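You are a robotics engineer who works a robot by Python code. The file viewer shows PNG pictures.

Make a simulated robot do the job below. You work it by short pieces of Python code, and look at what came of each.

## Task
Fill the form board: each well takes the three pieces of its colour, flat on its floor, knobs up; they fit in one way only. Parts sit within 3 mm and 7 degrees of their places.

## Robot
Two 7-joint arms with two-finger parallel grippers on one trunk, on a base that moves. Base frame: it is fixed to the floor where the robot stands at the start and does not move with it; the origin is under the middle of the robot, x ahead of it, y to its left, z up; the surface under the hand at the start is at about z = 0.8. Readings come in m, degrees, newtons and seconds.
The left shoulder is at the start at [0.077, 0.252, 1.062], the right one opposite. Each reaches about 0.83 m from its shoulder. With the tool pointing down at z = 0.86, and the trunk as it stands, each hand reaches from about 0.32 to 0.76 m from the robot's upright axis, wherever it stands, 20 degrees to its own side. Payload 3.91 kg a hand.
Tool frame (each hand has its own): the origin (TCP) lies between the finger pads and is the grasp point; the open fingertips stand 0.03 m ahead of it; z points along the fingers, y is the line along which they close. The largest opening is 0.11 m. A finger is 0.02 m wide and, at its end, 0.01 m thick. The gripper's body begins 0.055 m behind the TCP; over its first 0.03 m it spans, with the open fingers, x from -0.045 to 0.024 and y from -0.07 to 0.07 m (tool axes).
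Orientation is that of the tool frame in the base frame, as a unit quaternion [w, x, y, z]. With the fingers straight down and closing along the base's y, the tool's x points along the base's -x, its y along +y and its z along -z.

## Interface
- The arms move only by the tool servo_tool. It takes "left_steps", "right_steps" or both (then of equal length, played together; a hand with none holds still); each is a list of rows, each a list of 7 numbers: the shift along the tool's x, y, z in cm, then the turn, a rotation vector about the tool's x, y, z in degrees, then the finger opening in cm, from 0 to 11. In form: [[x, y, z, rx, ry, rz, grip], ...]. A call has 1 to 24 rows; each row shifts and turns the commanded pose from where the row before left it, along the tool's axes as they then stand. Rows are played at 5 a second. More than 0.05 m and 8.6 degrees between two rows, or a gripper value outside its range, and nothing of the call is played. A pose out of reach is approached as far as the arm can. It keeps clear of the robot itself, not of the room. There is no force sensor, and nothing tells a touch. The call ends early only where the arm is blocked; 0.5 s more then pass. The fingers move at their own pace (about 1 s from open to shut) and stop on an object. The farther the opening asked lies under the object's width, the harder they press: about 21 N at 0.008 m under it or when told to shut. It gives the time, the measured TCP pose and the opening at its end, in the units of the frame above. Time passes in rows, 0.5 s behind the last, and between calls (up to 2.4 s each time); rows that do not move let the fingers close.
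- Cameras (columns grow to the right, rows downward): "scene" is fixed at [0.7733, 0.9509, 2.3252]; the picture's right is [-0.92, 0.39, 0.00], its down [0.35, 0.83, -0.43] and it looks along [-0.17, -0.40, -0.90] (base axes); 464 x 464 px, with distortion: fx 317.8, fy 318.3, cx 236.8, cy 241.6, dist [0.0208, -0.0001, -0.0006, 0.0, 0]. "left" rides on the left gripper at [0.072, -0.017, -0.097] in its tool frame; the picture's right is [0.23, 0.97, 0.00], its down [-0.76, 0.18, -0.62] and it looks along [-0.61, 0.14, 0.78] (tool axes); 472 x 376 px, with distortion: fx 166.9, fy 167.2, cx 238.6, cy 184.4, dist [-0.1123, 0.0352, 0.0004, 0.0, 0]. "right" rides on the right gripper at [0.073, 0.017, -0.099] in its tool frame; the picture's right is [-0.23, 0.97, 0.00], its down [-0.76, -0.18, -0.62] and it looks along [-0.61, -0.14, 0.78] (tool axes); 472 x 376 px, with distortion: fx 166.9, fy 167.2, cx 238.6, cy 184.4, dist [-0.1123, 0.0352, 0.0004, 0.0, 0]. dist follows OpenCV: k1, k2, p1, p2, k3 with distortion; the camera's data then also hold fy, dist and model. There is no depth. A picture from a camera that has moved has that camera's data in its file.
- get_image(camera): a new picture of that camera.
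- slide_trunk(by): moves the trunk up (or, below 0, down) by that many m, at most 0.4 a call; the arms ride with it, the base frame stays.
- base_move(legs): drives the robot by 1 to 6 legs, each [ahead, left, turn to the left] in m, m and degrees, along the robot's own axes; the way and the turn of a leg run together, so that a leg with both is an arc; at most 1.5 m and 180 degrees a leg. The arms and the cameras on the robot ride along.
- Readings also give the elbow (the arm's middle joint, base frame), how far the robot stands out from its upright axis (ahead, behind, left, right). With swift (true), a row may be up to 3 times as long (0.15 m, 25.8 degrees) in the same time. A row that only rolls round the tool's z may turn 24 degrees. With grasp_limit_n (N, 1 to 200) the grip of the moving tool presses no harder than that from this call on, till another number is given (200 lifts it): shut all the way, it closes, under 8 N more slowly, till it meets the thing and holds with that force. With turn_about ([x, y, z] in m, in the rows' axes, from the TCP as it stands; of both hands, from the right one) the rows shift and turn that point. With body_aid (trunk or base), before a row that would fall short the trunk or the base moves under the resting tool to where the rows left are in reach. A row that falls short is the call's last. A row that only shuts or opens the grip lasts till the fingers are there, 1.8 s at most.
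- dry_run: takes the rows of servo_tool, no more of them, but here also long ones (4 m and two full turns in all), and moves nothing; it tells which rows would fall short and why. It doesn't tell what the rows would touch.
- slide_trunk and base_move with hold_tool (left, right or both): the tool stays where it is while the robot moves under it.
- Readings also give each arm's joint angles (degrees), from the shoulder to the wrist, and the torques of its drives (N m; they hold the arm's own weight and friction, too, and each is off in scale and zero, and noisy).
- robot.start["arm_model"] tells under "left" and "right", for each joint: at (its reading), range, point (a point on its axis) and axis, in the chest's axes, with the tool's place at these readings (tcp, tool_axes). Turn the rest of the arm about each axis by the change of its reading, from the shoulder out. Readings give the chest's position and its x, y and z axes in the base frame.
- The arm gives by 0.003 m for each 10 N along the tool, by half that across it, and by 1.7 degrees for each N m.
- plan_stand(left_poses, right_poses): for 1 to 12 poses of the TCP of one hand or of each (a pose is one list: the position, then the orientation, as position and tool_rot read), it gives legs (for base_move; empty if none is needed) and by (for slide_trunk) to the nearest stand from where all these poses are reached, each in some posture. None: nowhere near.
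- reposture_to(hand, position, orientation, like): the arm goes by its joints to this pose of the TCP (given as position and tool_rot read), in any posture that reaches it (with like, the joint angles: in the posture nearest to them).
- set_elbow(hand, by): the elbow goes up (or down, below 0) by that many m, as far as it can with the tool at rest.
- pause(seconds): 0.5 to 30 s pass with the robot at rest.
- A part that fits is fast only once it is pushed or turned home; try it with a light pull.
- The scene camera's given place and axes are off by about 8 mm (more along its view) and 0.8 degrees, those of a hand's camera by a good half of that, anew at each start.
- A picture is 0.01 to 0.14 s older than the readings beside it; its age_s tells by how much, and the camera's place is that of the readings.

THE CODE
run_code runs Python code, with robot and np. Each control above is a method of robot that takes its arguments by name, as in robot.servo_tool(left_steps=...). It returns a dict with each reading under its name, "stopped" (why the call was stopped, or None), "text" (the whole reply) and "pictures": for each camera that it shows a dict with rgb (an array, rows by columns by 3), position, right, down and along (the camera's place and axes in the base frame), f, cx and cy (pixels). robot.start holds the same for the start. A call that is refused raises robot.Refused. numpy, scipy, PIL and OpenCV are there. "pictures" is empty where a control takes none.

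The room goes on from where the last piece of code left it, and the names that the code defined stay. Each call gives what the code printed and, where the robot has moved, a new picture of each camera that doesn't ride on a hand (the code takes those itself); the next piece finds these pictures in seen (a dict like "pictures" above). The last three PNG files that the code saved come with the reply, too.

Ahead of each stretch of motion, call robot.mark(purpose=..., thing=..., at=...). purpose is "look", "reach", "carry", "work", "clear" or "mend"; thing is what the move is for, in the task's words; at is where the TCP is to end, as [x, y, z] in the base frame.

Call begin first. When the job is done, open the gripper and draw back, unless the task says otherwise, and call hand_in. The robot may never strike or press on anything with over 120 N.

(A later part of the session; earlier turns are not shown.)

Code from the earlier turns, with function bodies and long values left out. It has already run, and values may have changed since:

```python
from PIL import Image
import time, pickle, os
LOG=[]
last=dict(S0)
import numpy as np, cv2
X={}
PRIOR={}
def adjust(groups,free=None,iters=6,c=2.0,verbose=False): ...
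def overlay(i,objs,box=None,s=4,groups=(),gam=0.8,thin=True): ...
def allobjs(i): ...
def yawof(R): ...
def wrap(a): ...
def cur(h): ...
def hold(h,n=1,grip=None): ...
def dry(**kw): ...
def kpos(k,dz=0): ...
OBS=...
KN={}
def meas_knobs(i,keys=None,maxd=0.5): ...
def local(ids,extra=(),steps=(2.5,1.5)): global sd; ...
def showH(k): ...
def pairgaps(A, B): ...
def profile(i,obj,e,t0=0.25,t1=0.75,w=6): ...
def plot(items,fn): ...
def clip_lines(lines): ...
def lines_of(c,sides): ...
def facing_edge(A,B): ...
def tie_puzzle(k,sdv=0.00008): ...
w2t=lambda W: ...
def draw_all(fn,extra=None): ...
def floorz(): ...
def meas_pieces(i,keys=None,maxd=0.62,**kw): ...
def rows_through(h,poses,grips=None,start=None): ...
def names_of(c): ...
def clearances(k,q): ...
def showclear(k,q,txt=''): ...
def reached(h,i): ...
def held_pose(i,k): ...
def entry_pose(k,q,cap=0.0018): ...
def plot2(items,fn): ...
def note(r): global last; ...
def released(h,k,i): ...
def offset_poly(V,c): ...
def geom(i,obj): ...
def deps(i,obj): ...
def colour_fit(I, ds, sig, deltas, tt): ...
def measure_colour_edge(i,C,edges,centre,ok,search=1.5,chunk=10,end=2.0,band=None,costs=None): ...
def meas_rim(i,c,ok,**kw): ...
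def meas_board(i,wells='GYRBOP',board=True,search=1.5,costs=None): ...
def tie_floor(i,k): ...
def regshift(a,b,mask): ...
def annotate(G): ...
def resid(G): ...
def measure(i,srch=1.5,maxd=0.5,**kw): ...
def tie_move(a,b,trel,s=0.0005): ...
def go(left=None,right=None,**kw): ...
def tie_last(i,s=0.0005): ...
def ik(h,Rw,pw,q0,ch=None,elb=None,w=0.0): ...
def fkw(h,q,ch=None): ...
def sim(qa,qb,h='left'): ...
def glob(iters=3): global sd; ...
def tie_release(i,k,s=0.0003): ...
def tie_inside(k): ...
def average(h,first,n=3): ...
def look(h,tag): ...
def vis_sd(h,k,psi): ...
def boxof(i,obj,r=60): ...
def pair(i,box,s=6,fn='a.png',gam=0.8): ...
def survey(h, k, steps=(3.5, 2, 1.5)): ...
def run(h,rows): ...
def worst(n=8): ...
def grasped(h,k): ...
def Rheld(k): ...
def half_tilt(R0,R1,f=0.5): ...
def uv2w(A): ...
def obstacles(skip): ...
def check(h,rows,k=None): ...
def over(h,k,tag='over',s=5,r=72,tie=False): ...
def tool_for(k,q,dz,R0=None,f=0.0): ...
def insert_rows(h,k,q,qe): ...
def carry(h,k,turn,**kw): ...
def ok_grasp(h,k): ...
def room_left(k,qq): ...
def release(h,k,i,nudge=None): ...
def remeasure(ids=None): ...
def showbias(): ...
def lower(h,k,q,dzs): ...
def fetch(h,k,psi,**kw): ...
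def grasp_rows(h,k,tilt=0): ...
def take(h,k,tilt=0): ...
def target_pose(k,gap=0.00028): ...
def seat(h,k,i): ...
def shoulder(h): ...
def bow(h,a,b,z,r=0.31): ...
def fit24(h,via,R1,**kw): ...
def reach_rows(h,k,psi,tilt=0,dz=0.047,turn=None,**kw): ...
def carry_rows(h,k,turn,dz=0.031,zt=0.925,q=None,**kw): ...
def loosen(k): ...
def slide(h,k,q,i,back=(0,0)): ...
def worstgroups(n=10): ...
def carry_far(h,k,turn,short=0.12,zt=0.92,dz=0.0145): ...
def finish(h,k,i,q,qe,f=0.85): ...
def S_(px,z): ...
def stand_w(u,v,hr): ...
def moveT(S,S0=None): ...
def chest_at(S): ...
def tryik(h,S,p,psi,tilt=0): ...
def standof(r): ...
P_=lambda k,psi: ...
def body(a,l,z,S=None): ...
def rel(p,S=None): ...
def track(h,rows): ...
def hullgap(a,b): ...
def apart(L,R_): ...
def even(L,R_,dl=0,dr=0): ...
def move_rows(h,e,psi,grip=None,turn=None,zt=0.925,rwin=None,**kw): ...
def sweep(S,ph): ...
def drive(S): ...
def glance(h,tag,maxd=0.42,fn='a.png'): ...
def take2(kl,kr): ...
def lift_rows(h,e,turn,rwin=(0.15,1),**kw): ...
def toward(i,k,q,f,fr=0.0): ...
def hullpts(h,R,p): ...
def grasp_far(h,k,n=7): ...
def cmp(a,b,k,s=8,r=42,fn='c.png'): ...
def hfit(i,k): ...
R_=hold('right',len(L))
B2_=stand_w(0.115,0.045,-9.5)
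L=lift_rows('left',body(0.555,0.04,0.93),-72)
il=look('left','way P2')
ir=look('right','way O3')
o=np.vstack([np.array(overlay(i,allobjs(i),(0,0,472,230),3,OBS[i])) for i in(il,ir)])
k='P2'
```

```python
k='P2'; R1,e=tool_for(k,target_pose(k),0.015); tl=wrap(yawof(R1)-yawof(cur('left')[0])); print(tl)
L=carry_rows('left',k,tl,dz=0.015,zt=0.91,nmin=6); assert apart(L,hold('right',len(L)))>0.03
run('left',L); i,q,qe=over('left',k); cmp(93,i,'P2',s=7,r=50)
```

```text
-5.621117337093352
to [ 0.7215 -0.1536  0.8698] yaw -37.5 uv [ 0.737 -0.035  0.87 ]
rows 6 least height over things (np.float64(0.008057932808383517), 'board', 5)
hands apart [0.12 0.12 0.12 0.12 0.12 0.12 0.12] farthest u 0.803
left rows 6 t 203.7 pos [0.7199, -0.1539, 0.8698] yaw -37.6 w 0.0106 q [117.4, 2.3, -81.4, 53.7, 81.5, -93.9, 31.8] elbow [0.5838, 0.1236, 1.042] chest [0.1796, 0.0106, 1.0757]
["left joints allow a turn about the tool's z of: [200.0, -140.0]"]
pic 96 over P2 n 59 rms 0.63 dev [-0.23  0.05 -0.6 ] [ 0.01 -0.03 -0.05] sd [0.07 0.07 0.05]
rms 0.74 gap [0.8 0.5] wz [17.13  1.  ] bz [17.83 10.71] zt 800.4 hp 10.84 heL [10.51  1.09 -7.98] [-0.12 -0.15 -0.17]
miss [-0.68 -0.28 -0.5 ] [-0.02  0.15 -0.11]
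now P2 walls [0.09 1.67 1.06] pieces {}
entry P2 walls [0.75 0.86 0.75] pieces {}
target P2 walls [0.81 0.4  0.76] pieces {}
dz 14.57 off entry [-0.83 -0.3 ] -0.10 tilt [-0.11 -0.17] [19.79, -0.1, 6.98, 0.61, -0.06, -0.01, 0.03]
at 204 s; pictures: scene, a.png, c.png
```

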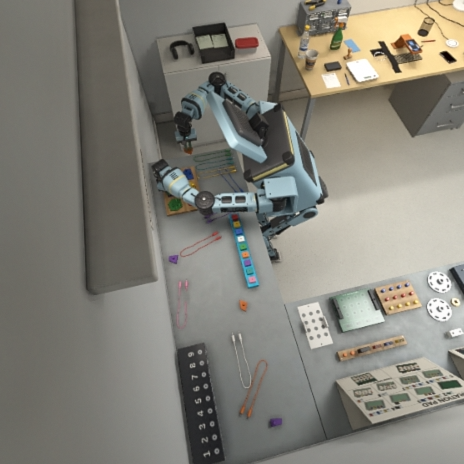

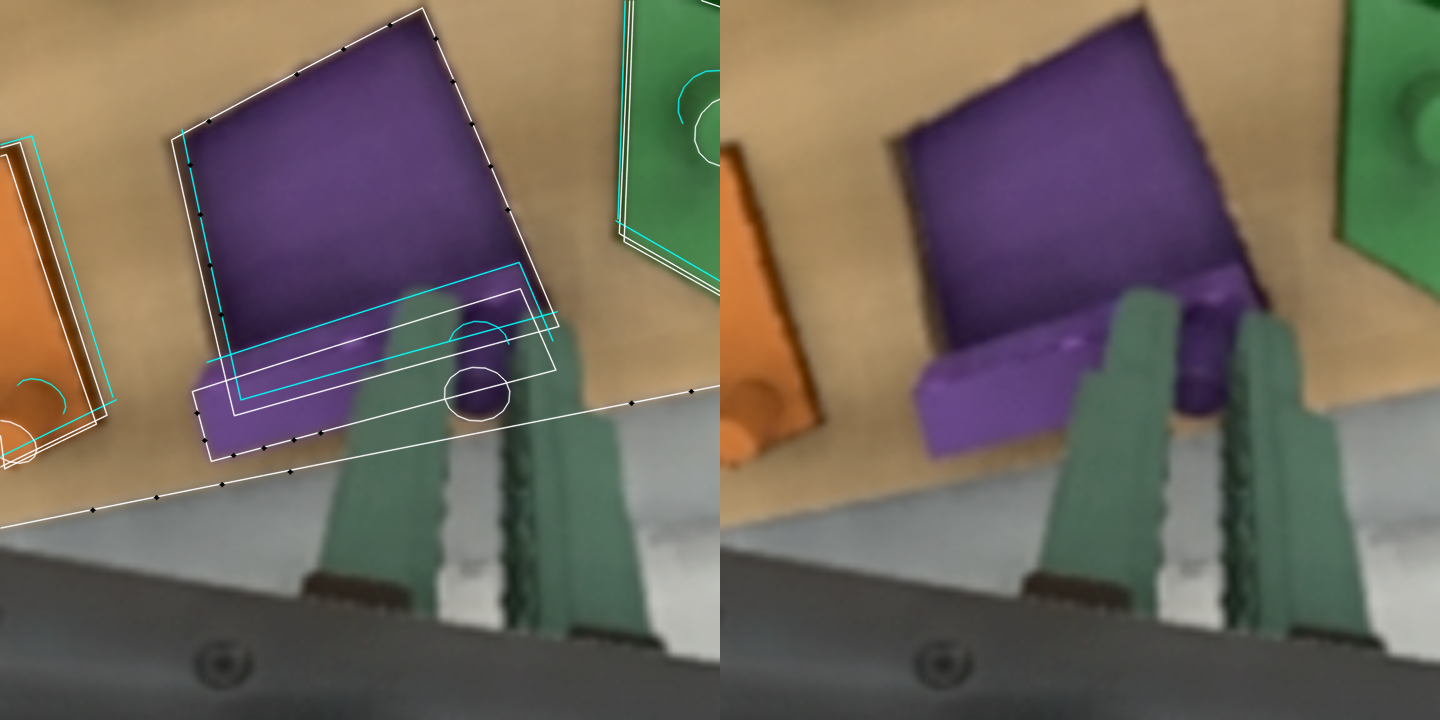

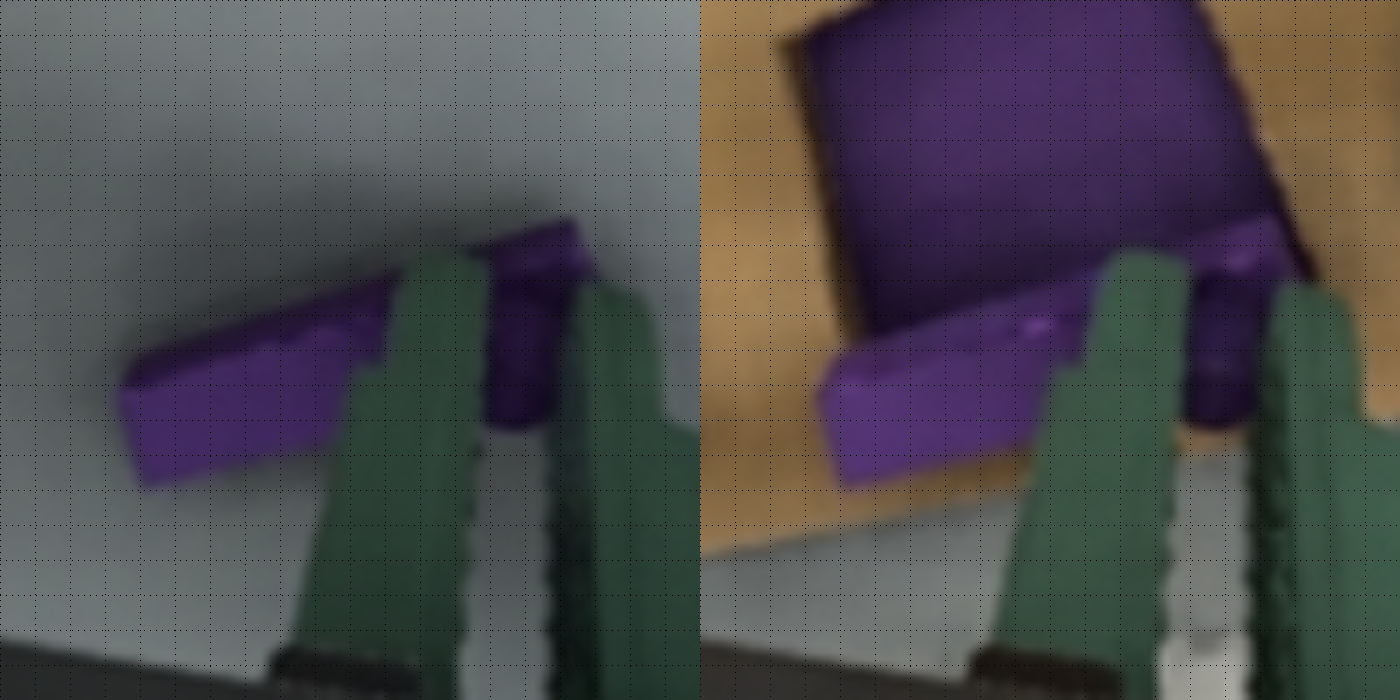

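```python
lower('left','P2',toward(i,'P2',qe,0.8,0.0),[13,11,9.4,8.4])
i,q,qe=over('left','P2','low',6,60)
```

```text
correction [0.66 0.24] yaw -0.00
left rows 4 t 204.9 pos [0.7211, -0.1542, 0.8631] yaw -37.4 w 0.0106 q [116.8, 2.1, -81.5, 53.2, 81.1, -93.4, 31.4] elbow [0.5831, 0.1247, 1.0385] chest [0.1796, 0.0107, 1.0757]
["left joints allow a turn about the tool's z of: [200.0, -140.0]"]
pic 97 low P2 n 55 rms 0.67 dev [ 0.35  0.21 -0.05] [-0.02 -0.06 -0.03] sd [0.06 0.06 0.05]
rms 0.73 gap [0.8  0.49] wz [17.11  1.  ] bz [17.83 10.7 ] zt 800.4 hp 10.84 heL [10.52  1.09 -7.98] [-0.12 -0.15 -0.17]
miss [ 0.53 -0.36 -0.27] [0.   0.08 0.04]
now P2 walls [0.51 0.57 1.11] pieces {}
entry P2 walls [0.75 0.86 0.75] pieces {}
target P2 walls [0.8  0.4  0.76] pieces {}
dz 8.22 off entry [ 0.28 -0.38] -0.03 tilt [-0.19 -0.17] [19.46, -0.28, 6.83, 0.98, -0.12, -0.02, 0.07]
at 205 s; pictures: scene, a.png
```

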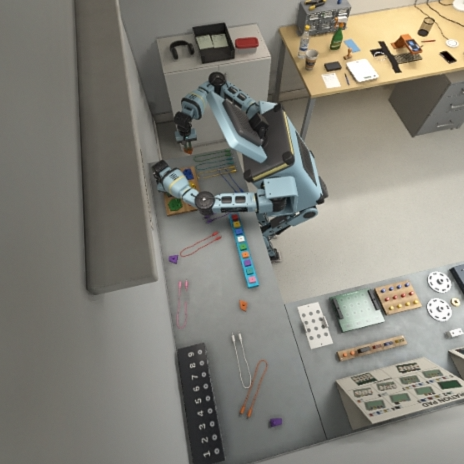

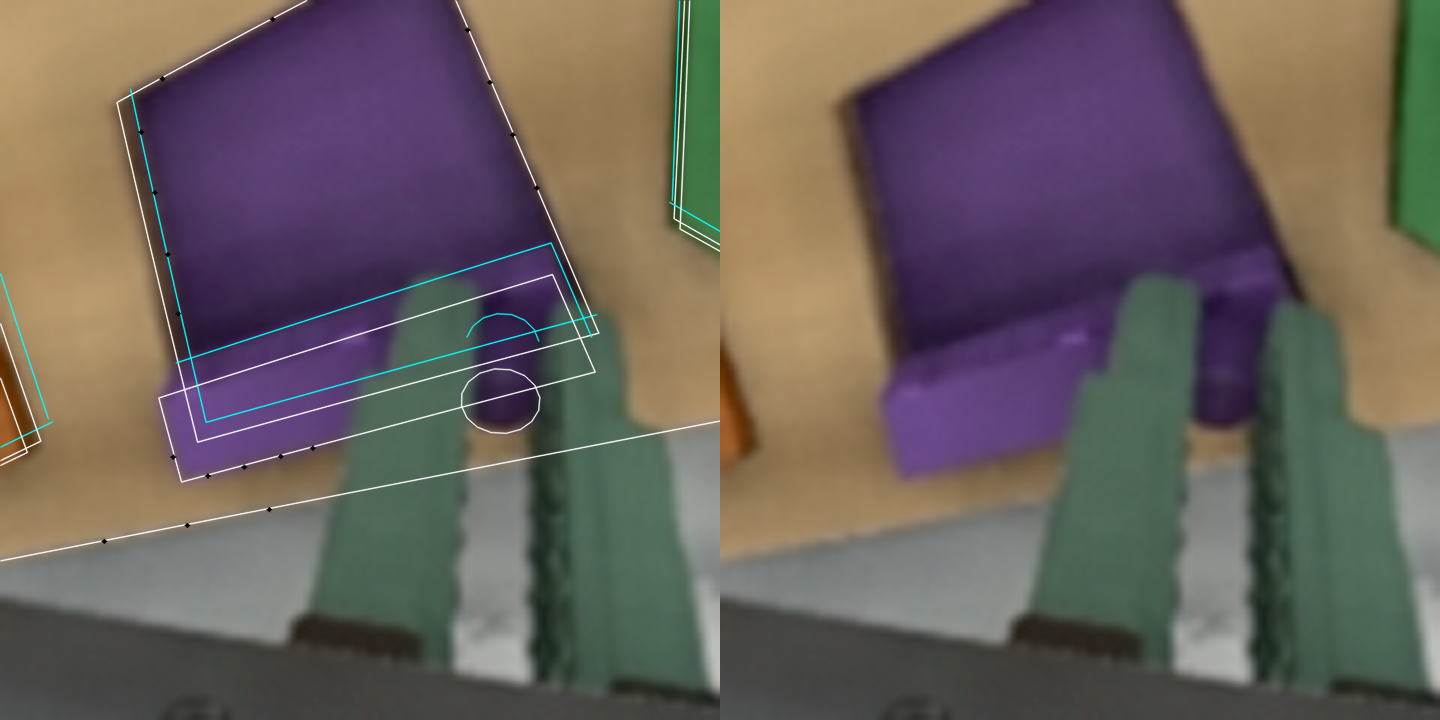

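```python
i,q,qe=finish('left','P2',i,q,qe,f=0.6)
```

```text
entry corr [-0.17  0.23] final corr [0.16 0.27]
left rows 4 t 206.1 pos [0.7222, -0.1531, 0.8558] yaw -37.4 w 0.0106 q [116.2, 2.0, -81.7, 53.0, 80.7, -92.8, 31.4] elbow [0.5849, 0.1207, 1.0347] chest [0.1795, 0.0107, 1.0757]
["left joints allow a turn about the tool's z of: [200.0, -140.0]"]
pic 98 in P2 n 51 rms 0.63 dev [-0.34 -0.64  0.14] [-0.01 -0.03 -0.03] sd [0.06 0.06 0.05]
rms 0.73 gap [0.8  0.49] wz [17.1  1. ] bz [17.83 10.69] zt 800.4 hp 10.84 heL [10.52  1.08 -7.98] [-0.12 -0.15 -0.17]
miss [-0.33 -0.62  1.  ] [-0.01 -0.07  0.14]
now P2 walls [0.14 0.62 1.48] pieces {}
entry P2 walls [0.75 0.86 0.75] pieces {}
target P2 walls [0.8  0.4  0.76] pieces {}
dz 1.42 off entry [ 0.16 -0.74] -0.00 tilt [-0.12 -0.18] [18.24, -1.04, 6.37, 0.77, -0.16, 0.04, 0.02]
room left {'P1': 0.99, 'P3': 0.9} at best {'P1': 1.07, 'P3': 1.02}
at 206 s; pictures: scene, a.png
```

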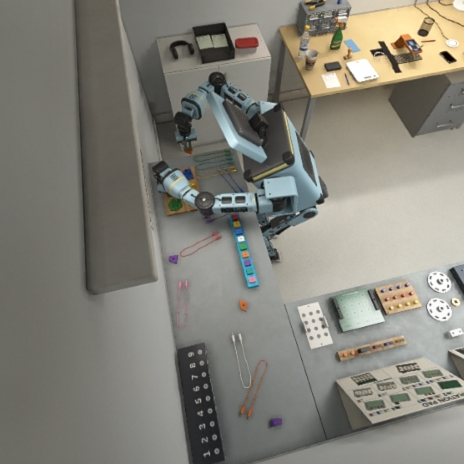

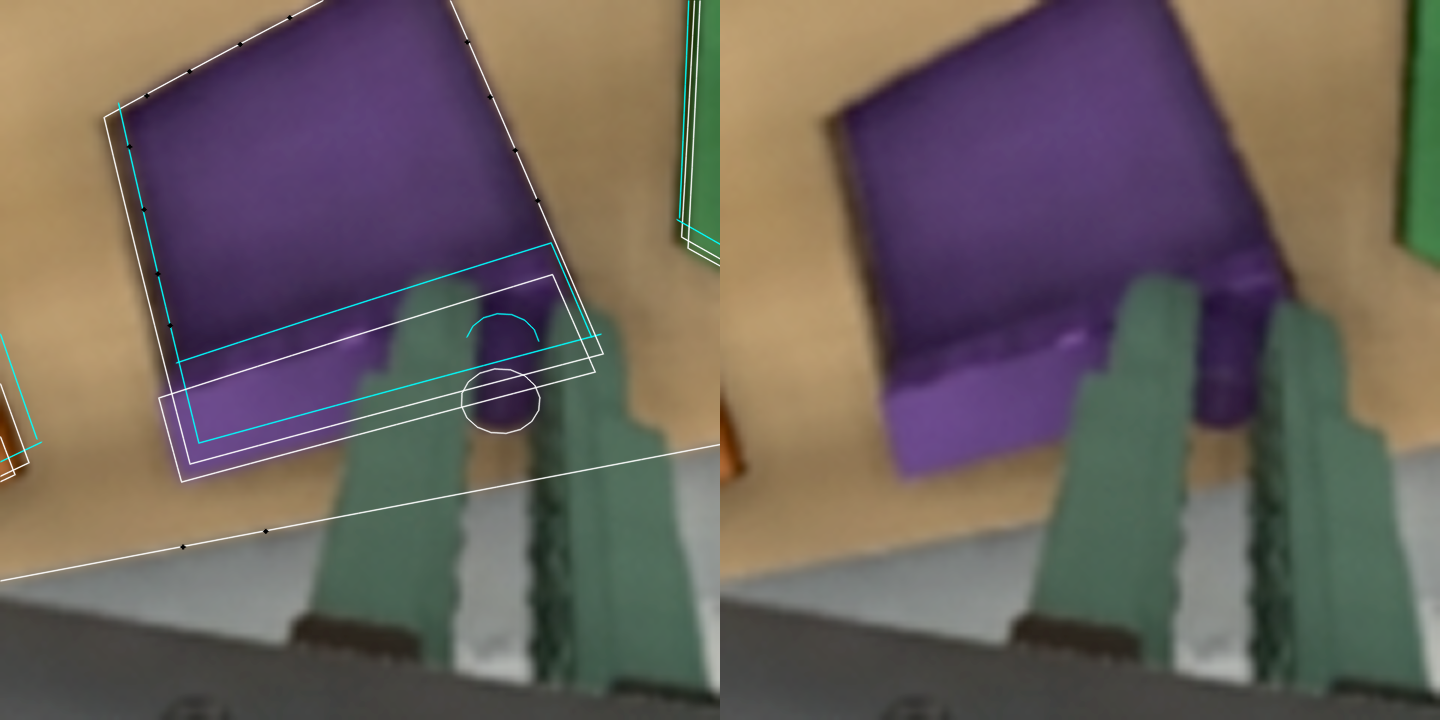

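```python
j=release('left','P2',i)
S3=stand_w(0.118,0.45,11); dh=S3[2]-last['robot x, y, heading'][2]; print(rel(kpos('P3'),S3),rel(kpos('O1'),S3))
tryik('left',S3,kpos('P3'),32); tryik('right',S3,kpos('O1'),15)
k='O3'; qe=entry_pose(k,target_pose(k)); showclear(k,qe,'entry'); showclear(k,target_pose(k),'target'); print(room_left(k,target_pose(k)))
R1,e=tool_for(k,qe,0.017); tr=wrap(yawof(R1)-yawof(cur('right')[0])); print(tr)
L=move_rows('left',body(0.495,0.53,0.945),32-dh,grip=3.0); R_=carry_rows('right',k,tr,dz=0.017,zt=0.915,nmin=9); print(len(L),len(R_))
L,R_=even(L,R_,dr=max(5,len(L)-len(R_))); assert check('left',L)>0.01 and apart(L,R_)>0.04; t=dry(left=L,right=R_); assert 'every row' in t,t
robot.mark(purpose='carry',thing='orange piece',at=tool_for('O3',X['NO3'],0)[1].round(3).tolist())
go(left=L,right=R_); i,q,qe=over('right','O3'); showH('O3')
```

```text
left rows 1 t 206.7 pos [0.7208, -0.1538, 0.8554] yaw -37.4 w 0.0197 q [116.1, 2.0, -81.8, 53.1, 80.6, -92.7, 31.4] elbow [0.5827, 0.1221, 1.0344] chest [0.1796, 0.0106, 1.0756]
["left joints allow a turn about the tool's z of: [200.0, -140.0]"]
pic 99 open P2 n 49 rms 0.63 dev [-0.1  -0.25 -0.48] [ 0.01 -0.06 -0.07] sd [0.06 0.06 0.05]
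hand moved on release [-0.15 -0.14 -1.15]
left at P2 walls [0.14 0.62 1.48] pieces {}
[0.49977261 0.64994992 0.84424148] [0.40462162 0.15278401 0.84424148]
left psi 32 reach 0.583 err 0.0 [114.  72. -84.  60.  89. -87.  18.] elbow uv [0.21 1.04 1.05]
right psi 15 reach 0.525 err 0.0 [ 120.  -12.  -93.   81.  -92.   87. -100.] elbow uv [0.53 0.37 1.05]
entry O3 walls [0.95 1.28 1.1 ] pieces {'O2': 0.95}
target O3 walls [0.64 0.26 0.51] pieces {'O2': 1.42}
{'O1': 0.89}
4.451021787200318
to [ 0.6869 -0.2852  0.8711] yaw -95.1 uv [ 0.724 -0.17   0.871]
rows 9 least height over things (np.float64(-0.009962662163108926), 'O2 knob', 8)
20 9
rows 20 least height over things (np.float64(0.026026927446938464), 'P2 knob', 3)
hands apart [0.12 0.12 0.12 0.12 0.13 0.16 0.19 0.22 0.26 0.3  0.33 0.37 0.41 0.43 0.45 0.47 0.48 0.48 0.49 0.5  0.5 ] farthest u 0.804
left rows 20 t 211.2 pos [0.7622, 0.3796, 0.9469] yaw 11.8 w 0.0296 q [117.7, 74.0, -72.8, 85.6, 87.9, -102.7, 41.5] elbow [0.4898, 0.5017, 1.067] chest [0.1792, 0.011, 1.0781]
right rows 20 t 211.2 pos [0.6867, -0.2849, 0.8715] yaw -95.2 w 0.0107 q [126.4, 16.9, -100.0, 64.0, -82.2, 84.0, -57.1] elbow [0.4003, -0.4036, 1.091] chest [0.1792, 0.011, 1.0781]
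["left joints allow a turn about the tool's z of: [210.0, -130.0]", "right joints allow a turn about the tool's z of: [230.0, -110.0]"]
pic 100 over O3 n 48 rms 0.79 dev [-0.49 -0.64 -0.32] [-0.04 -0.03  0.02] sd [0.06 0.05 0.08]
rms 0.73 gap [0.8  0.49] wz [17.08  1.  ] bz [17.83 10.68] zt 800.4 hp 10.83 heL [10.51  1.08 -7.97] [-0.12 -0.16 -0.17]
miss [0.31 0.18 0.14] [-0.07 -0.04 -0.03]
now O3 walls [1.26 1.41 0.78] pieces {'O2': 0.66}
entry O3 walls [0.95 1.29 1.1 ] pieces {'O2': 0.95}
target O3 walls [0.64 0.26 0.51] pieces {'O2': 1.43}
dz 17.13 off entry [0.33 0.1 ] -0.01 tilt [0.12 0.05] [20.82, -0.3, 6.04, -1.13, 0.21, 0.05, 0.11]
HO3 [-0.78  0.   43.03] [118.84   0.03  -0.09] sd [0.25 0.18 0.38] [0.21 0.15 0.16]
at 211 s; pictures: scene, o.png, a.png
```

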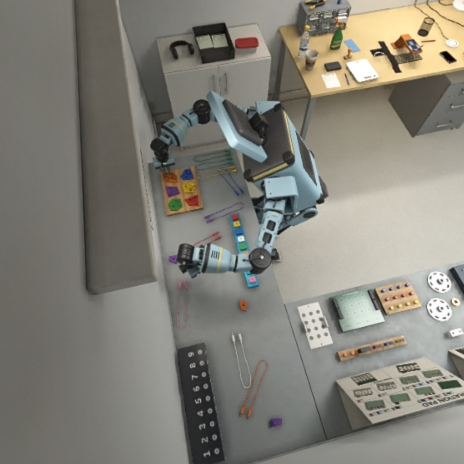

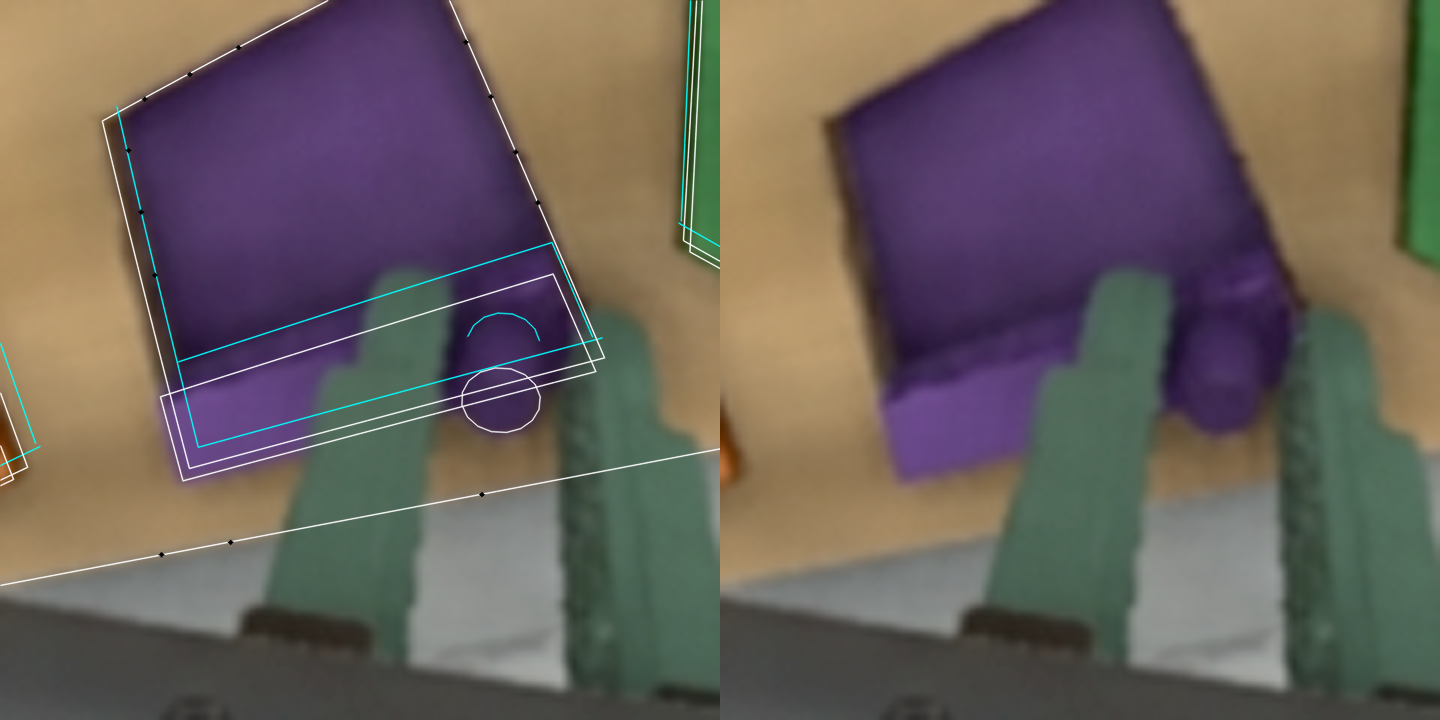

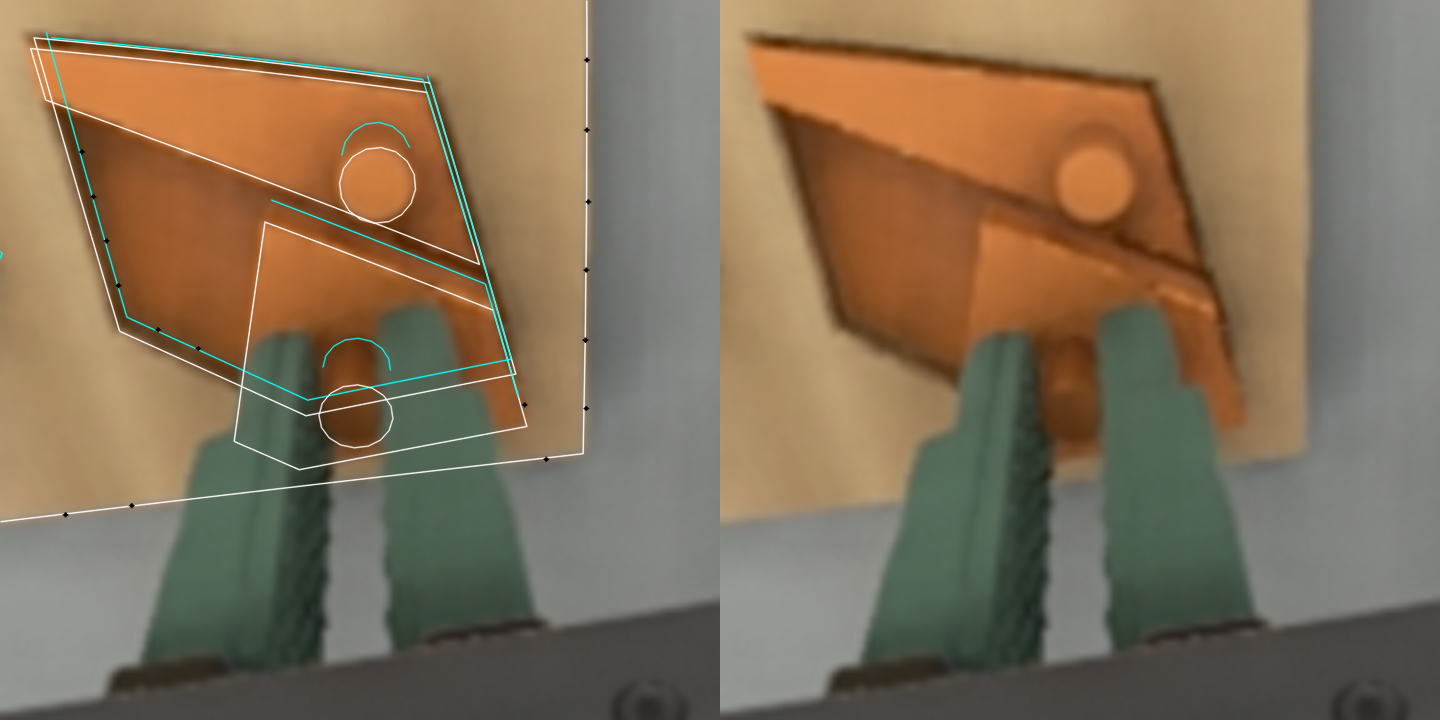

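```python
lower('right','O3',toward(i,'O3',qe,0.6,0.0)+[0,-0.00015,0],[15,12.5,10.2,8.3])
i,q,qe=over('right','O3','low',6,60)
```

```text
correction [-0.2  -0.21] yaw -0.00
right rows 4 t 212.2 pos [0.6864, -0.2855, 0.8624] yaw -95.2 w 0.0107 q [125.7, 17.0, -100.2, 64.0, -82.7, 83.3, -57.0] elbow [0.4031, -0.402, 1.0867] chest [0.1792, 0.0109, 1.0781]
["right joints allow a turn about the tool's z of: [230.0, -110.0]"]
pic 101 low O3 n 41 rms 0.74 dev [-0.53 -0.47 -0.41] [-0.04 -0.    0.04] sd [0.06 0.06 0.08]
rms 0.73 gap [0.8  0.49] wz [17.08  1.  ] bz [17.83 10.68] zt 800.4 hp 10.83 heL [10.51  1.08 -7.98] [-0.12 -0.16 -0.17]
miss [-0.23 -0.22  0.22] [ 0.02  0.01 -0.03]
now O3 walls [0.64 0.93 1.25] pieces {'O2': 1.28}
entry O3 walls [0.95 1.29 1.1 ] pieces {'O2': 0.96}
target O3 walls [0.64 0.26 0.51] pieces {'O2': 1.44}
dz 8.51 off entry [-0.13 -0.33] -0.04 tilt [0.11 0.07] [21.15, -0.6, 6.73, -0.7, -0.05, -0.13, 0.03]
at 212 s; pictures: scene, a.png
```

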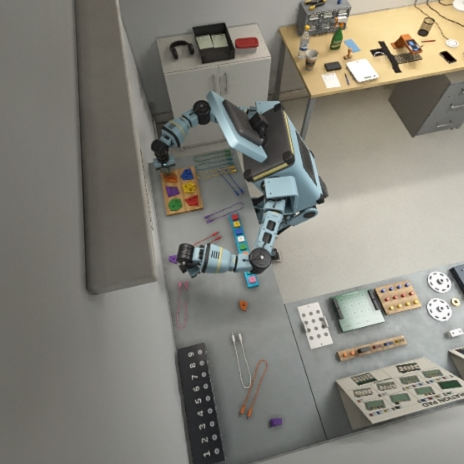

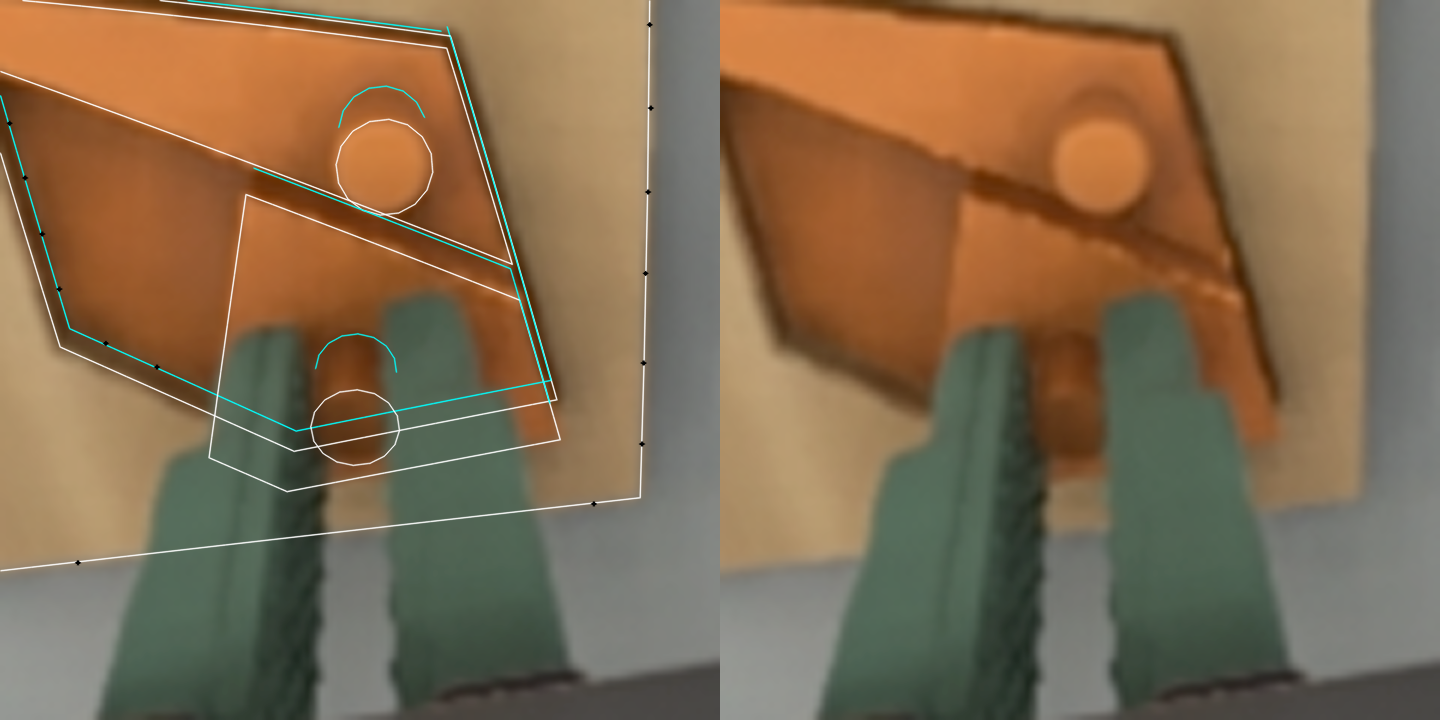

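```python
print(((q-held_pose(i,'O3')[0])*[1000,1000,57.3]).round(2))
i,q,qe=finish('right','O3',i,q+[0.00035,0,0],qe,f=0.5)
```

```text
[ 0.73 -0.76  0.11]
entry corr [0.06 0.17] final corr [ 0.91 -0.64]
right rows 4 t 213.3 pos [0.6882, -0.2861, 0.8552] yaw -95.2 w 0.0107 q [125.0, 16.7, -100.4, 63.5, -83.0, 82.7, -57.3] elbow [0.4027, -0.3995, 1.0791] chest [0.1792, 0.011, 1.0781]
["right joints allow a turn about the tool's z of: [230.0, -110.0]"]
pic 102 in O3 n 44 rms 0.73 dev [-0.65 -0.46 -0.58] [-0.06 -0.04  0.  ] sd [0.05 0.04 0.07]
rms 0.73 gap [0.8  0.49] wz [17.07  1.  ] bz [17.83 10.68] zt 800.4 hp 10.83 heL [10.51  1.07 -7.98] [-0.12 -0.15 -0.17]
miss [0.3  0.44 0.34] [-0.   -0.02 -0.04]
now O3 walls [1.38 0.84 0.04] pieces {'O2': 0.7}
entry O3 walls [0.96 1.3  1.11] pieces {'O2': 0.97}
target O3 walls [0.64 0.26 0.51] pieces {'O2': 1.46}
dz 0.73 off entry [ 1.09 -0.56] -0.00 tilt [0.13 0.06] [20.64, 0.76, 6.35, -0.77, 0.16, -0.03, 0.06]
room left {'O1': 0.9} at best {'O1': 0.9}
at 213 s; pictures: scene, a.png
```

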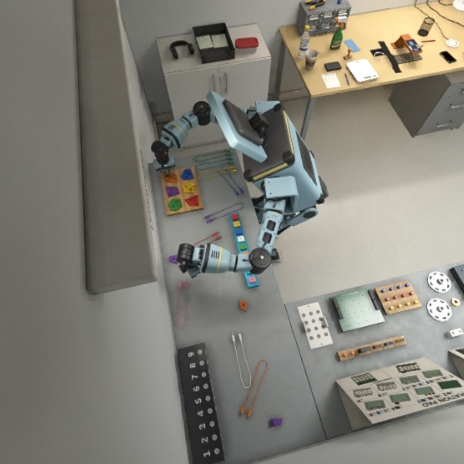

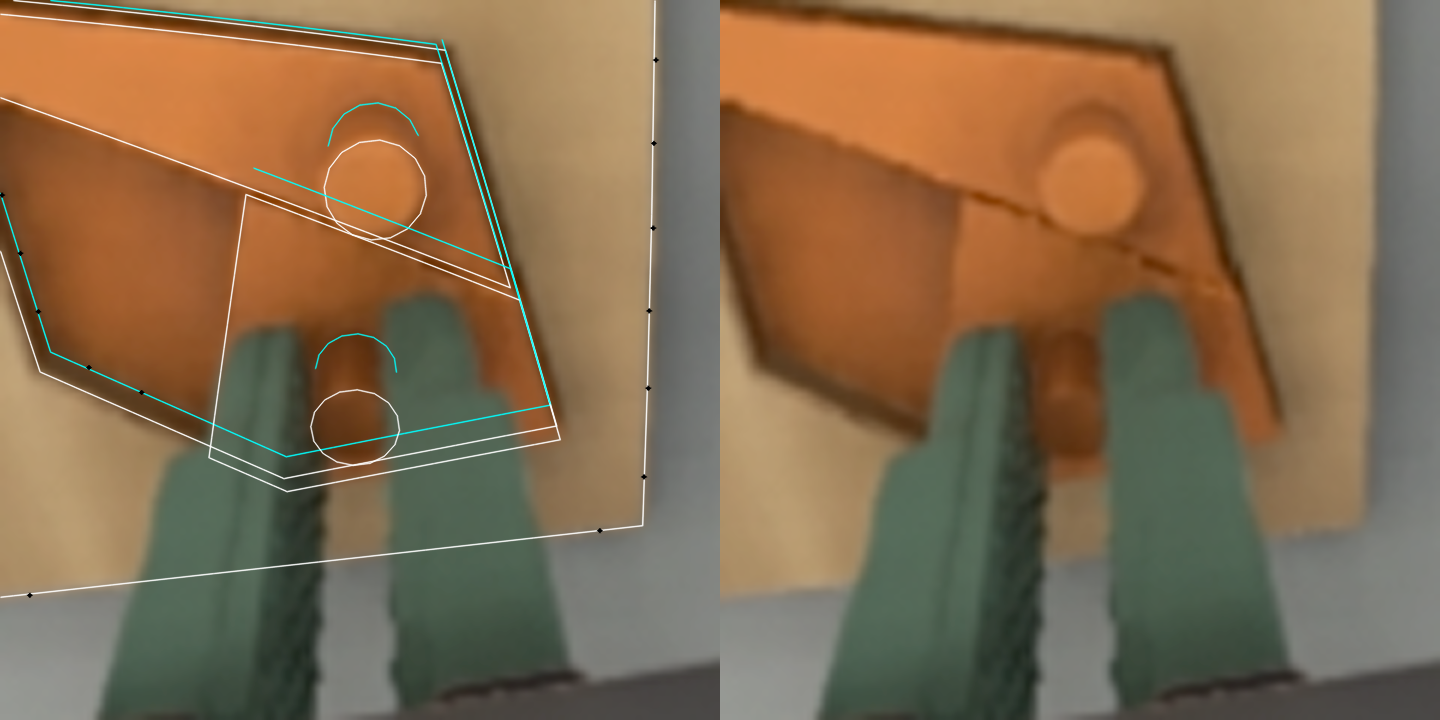

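```python
j=release('right','O3',i)
dh=S3[2]-last['robot x, y, heading'][2]
R_=move_rows('right',body(0.42,0.11,0.94),15-dh,grip=3.0); L=hold('left',len(R_))
assert check('right',R_)>0.01 and apart(L,R_)>0.04; t=dry(right=R_); assert 'every row' in t,t
sweep(S3,{'left':cur('left'),'right':track('right',R_)[-1]})
robot.mark(purpose='reach',thing='orange piece and purple piece',at=kpos('O1').round(3).tolist())
go(right=R_); r=drive(S3)
il,nl=glance('left','stand3 L',fn='a.png'); ir,nr=glance('right','stand3 R',fn='b.png')
local([il,ir],steps=(3,2,1.5)); KN[il]=meas_knobs(il,maxd=0.3); KN[ir]=meas_knobs(ir,maxd=0.3); glob()
```

```text
right rows 1 t 213.9 pos [0.6882, -0.2861, 0.8551] yaw -95.2 w 0.0198 q [124.9, 16.7, -100.4, 63.5, -83.0, 82.7, -57.3] elbow [0.4027, -0.3995, 1.0791] chest [0.1793, 0.011, 1.0781]
["right joints allow a turn about the tool's z of: [230.0, -110.0]"]
pic 103 open O3 n 42 rms 0.71 dev [-0.42 -0.41 -0.25] [-0.05 -0.03  0.01] sd [0.05 0.05 0.08]
hand moved on release [ 0.1   0.06 -0.08]
left at O3 walls [1.38 0.84 0.04] pieces {'O2': 0.7}
rows 15 least height over things (np.float64(0.03033565361753765), 'O2 knob', 3)
hands apart [0.5  0.5  0.5  0.5  0.49 0.46 0.43 0.4  0.37 0.35 0.34 0.32 0.31 0.29 0.28 0.28] farthest u 0.785
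base u,v | left knee | right knee | hands u
[[ 0.12   0.049  0.331  0.168  0.285 -0.128  0.753  0.612]
 [ 0.128  0.099  0.333  0.227  0.3   -0.071  0.742  0.617]
 [ 0.133  0.149  0.333  0.286  0.312 -0.014  0.728  0.618]
 [ 0.136  0.199  0.329  0.345  0.322  0.045  0.71   0.617]
 [ 0.137  0.25   0.324  0.403  0.329  0.103  0.689  0.613]
 [ 0.135  0.3    0.316  0.461  0.334  0.162  0.665  0.607]
 [ 0.132  0.35   0.305  0.519  0.336  0.221  0.637  0.599]
 [ 0.126  0.4    0.292  0.577  0.336  0.28   0.607  0.588]
 [ 0.118  0.45   0.276  0.633  0.333  0.339  0.573  0.574]]
right rows 15 t 217.3 pos [0.558, 0.0022, 0.9398] yaw -4.5 w 0.0299 q [132.7, -4.7, -90.6, 86.9, -79.5, 89.4, -102.5] elbow [0.4424, -0.2843, 1.1283] chest [0.1793, 0.011, 1.0779]
["right joints allow a turn about the tool's z of: [280.0, -70.0]"]
base [0.1894, 0.4206, 1.1] uv [0.119 0.446] rel heading 10.4 stopped None t 221.4 asked [0.189 0.425 1.7  ]
left [0.6744, 0.9663, 0.9464] 0.0296 [118.1, 74.0, -73.3, 85.6, 88.1, -102.6, 41.5]
right [0.6077, 0.5418, 0.9393] 0.0299 [132.7, -4.6, -90.6, 86.9, -79.5, 89.4, -102.4]
P3 blob [1.5 0.9]
O1 blob [0.4 0.1]
pic 104 stand3 L n 11 rms 0.67 dev [-0.78 -0.3  -0.27] [-0.    0.01  0.  ] sd [0.27 0.49 0.63]
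pic 105 stand3 R n 26 rms 0.67 dev [-0.57 -0.13  1.3 ] [-0.02 -0.02  0.08] sd [0.12 0.16 0.27]
rms 0.73 gap [0.8 0.5] wz [17.07  1.  ] bz [17.82 10.67] zt 800.4 hp 10.83 heL [10.51  1.07 -7.98] [-0.12 -0.15 -0.17]
at 221 s; pictures: scene, o.png, a.png, b.png
```

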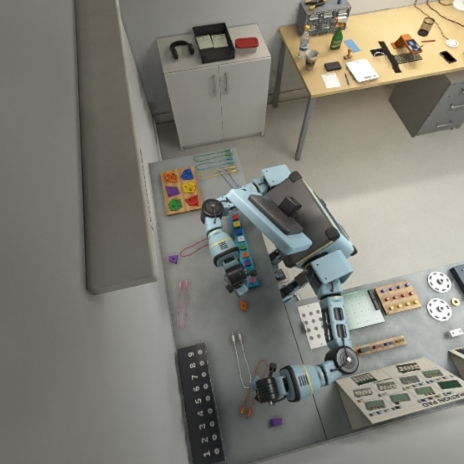

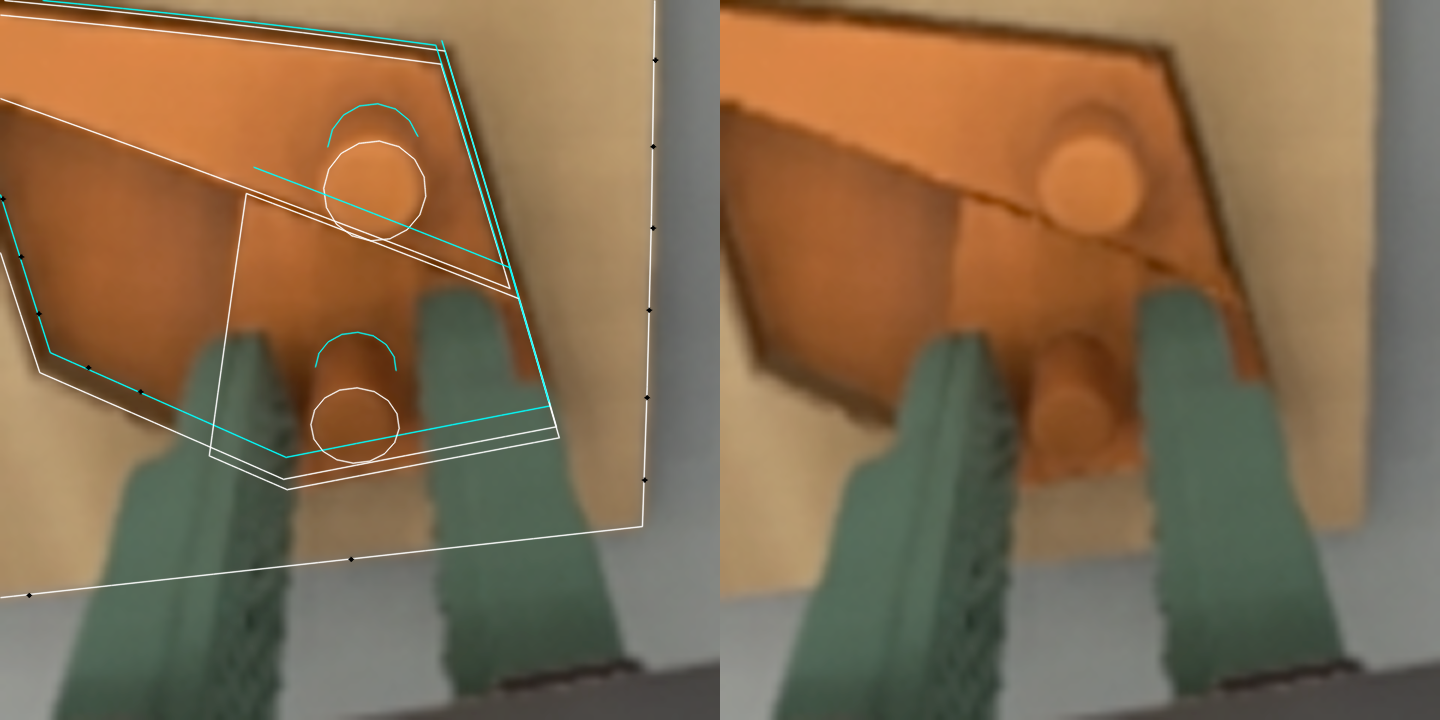

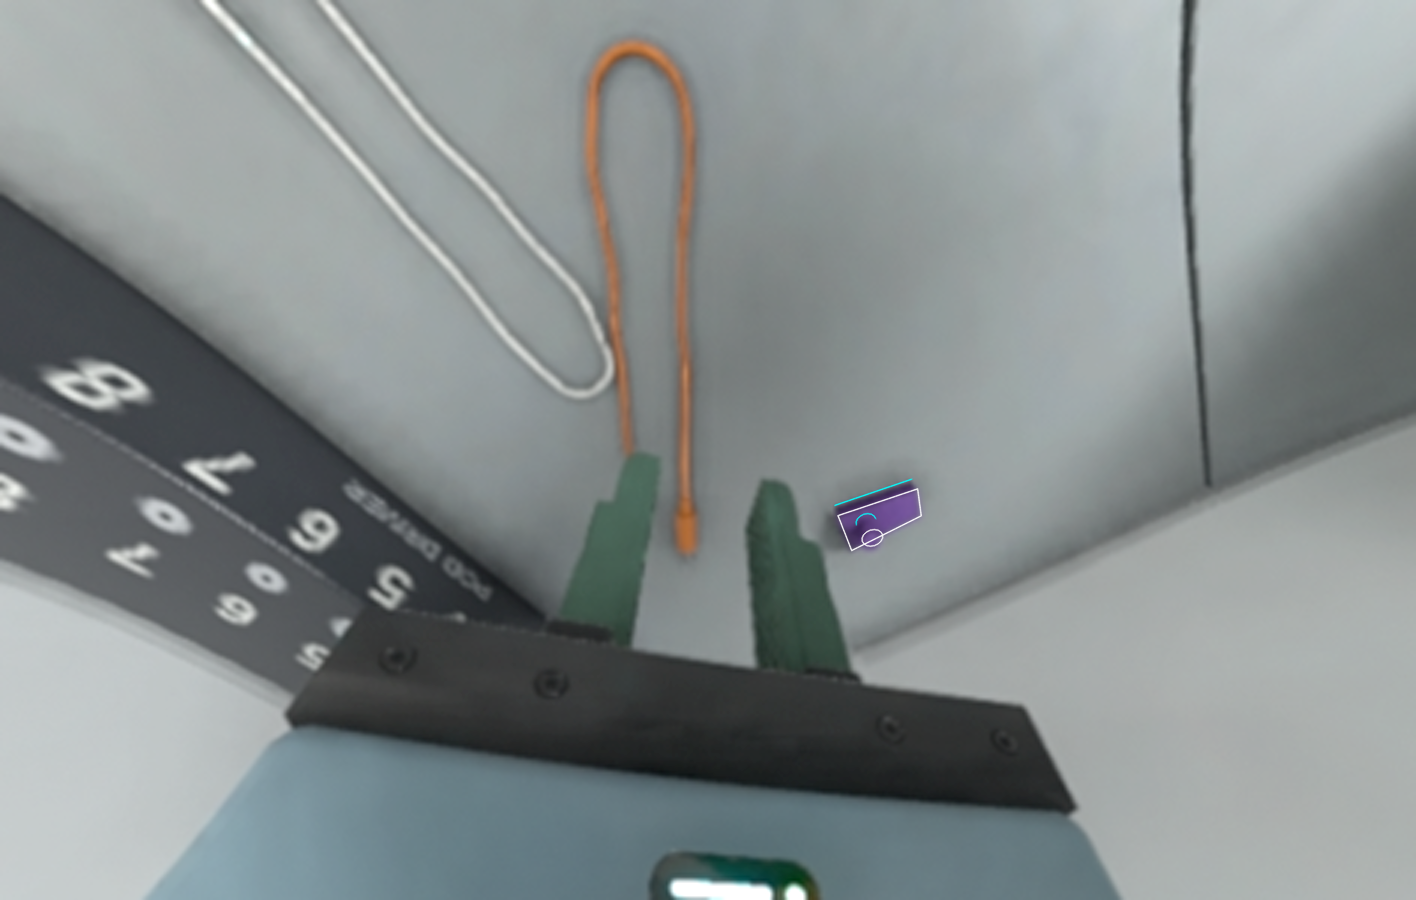

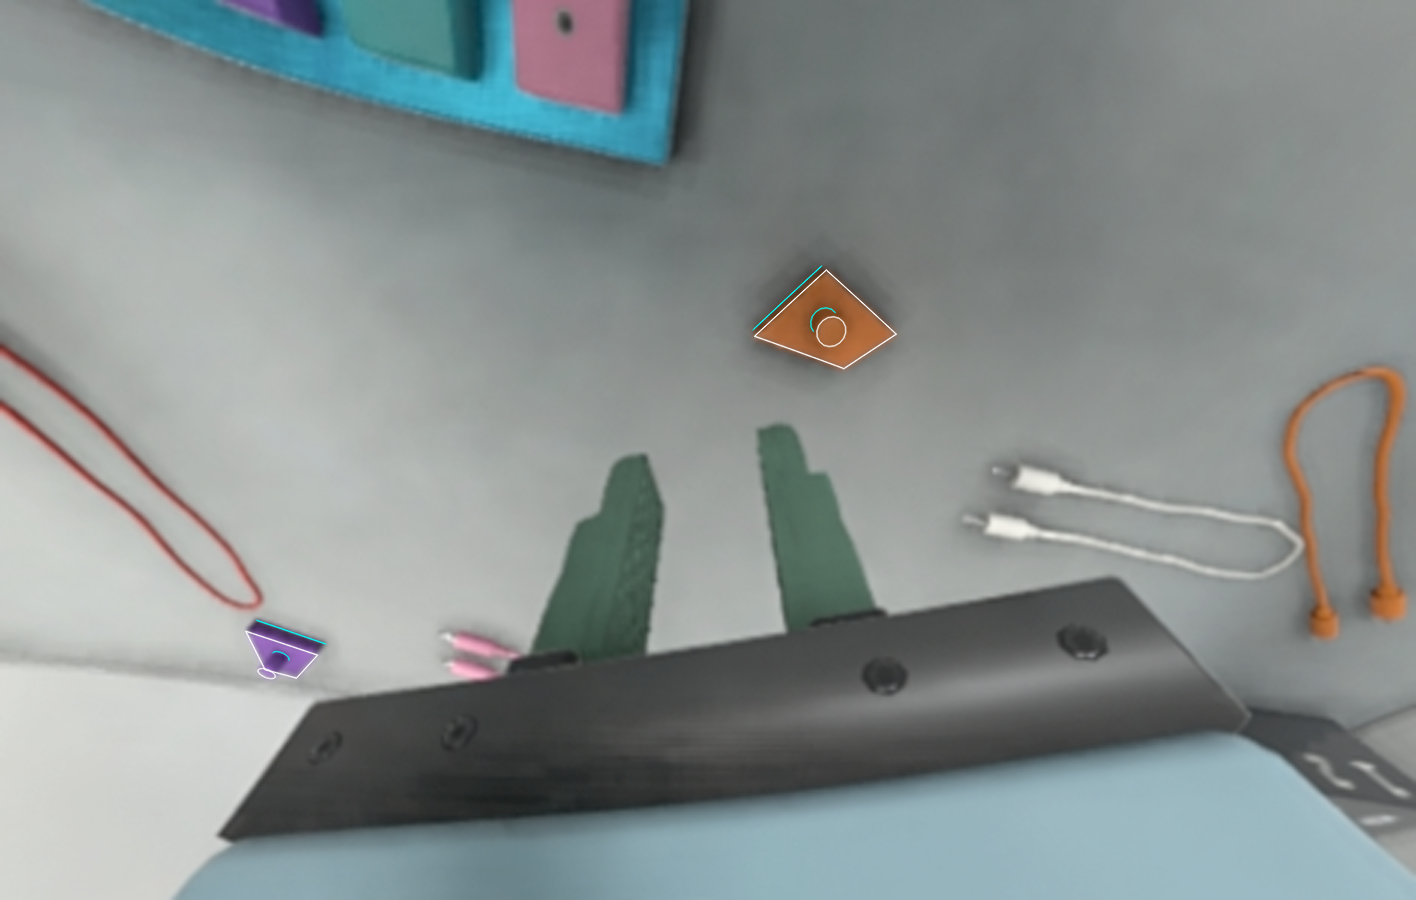

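```python
L=reach_rows('left','P3',32); R_=reach_rows('right','O1',15,nmin=len(L)); print(len(L),len(R_)); L,R_=even(L,R_,dr=max(0,len(L)-len(R_)))
print(check('left',L),check('right',R_)); assert apart(L,R_)>0.03; t=dry(left=L,right=R_); assert 'every row' in t,t
go(left=L,right=R_)
il=survey('left','P3'); os.replace('a.png','l.png'); ir=survey('right','O1')
```

```text
5 5
rows 5 least height over things (np.float64(0.03426560400997514), 'P3 knob', 4)
rows 5 least height over things (np.float64(0.03426560400997514), 'O1 knob', 4)
0.03426560400997514 0.03426560400997514
hands apart [0.28 0.28 0.3  0.32 0.34 0.35] farthest u 0.579
left rows 5 t 223.2 pos [0.6697, 1.0915, 0.8902] yaw 31.9 w 0.0296 q [113.1, 72.2, -73.5, 59.8, 83.6, -95.4, 17.6] elbow [0.3803, 0.9863, 1.054] chest [0.2473, 0.4234, 1.0768]
right rows 5 t 223.2 pos [0.5901, 0.5918, 0.8901] yaw 14.9 w 0.0299 q [127.4, -13.2, -92.9, 80.2, -83.9, 86.9, -100.7] elbow [0.5824, 0.2844, 1.0959] chest [0.2473, 0.4234, 1.0768]
["left joints allow a turn about the tool's z of: [190.0, -150.0]", "right joints allow a turn about the tool's z of: [40.0, -70.0]"]
pic 106 hover P3 n 20 rms 0.57 dev [ 0.45 -0.79 -0.6 ] [ 0.   -0.   -0.01] sd [0.22 0.23 0.62]
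rms 0.73 gap [0.8 0.5] wz [17.07  1.  ] bz [17.82 10.67] zt 800.4 hp 10.82 heL [10.52  1.07 -7.98] [-0.12 -0.15 -0.17]
rms 0.88 gap [0.8 0.5] wz [17.11  1.  ] bz [17.86 10.7 ] zt 800.4 hp 10.87 heL [10.52  1.07 -7.98] [-0.12 -0.16 -0.17]
miss [ 0.3  -0.44 -1.59] [ 0.1  -0.08 -0.09]
P3 edges [ 2 12  2  4] rms px 0.21 knob [array([-0.15,  0.01])] T [0.6708 1.0912 0.    ] turn -160.3
pic 107 hover O1 n 16 rms 0.76 dev [-0.22 -0.54 -0.3 ] [ 0.    0.   -0.01] sd [0.2  0.11 0.51]
rms 0.73 gap [0.8  0.49] wz [17.07  1.  ] bz [17.82 10.67] zt 800.4 hp 10.82 heL [10.52  1.07 -7.99] [-0.12 -0.15 -0.17]
rms 0.88 gap [0.8 0.5] wz [17.11  1.  ] bz [17.86 10.7 ] zt 800.4 hp 10.87 heL [10.52  1.07 -7.98] [-0.12 -0.16 -0.17]
miss [ 0.28  1.29 -0.88] [-0.09  0.22 -0.07]
O1 edges [5 4 1 6] rms px 0.21 knob [array([-0.14,  0.23])] T [ 0.589   0.5898 -0.    ] turn -175.8
at 223 s; pictures: scene, l.png, a.png
```

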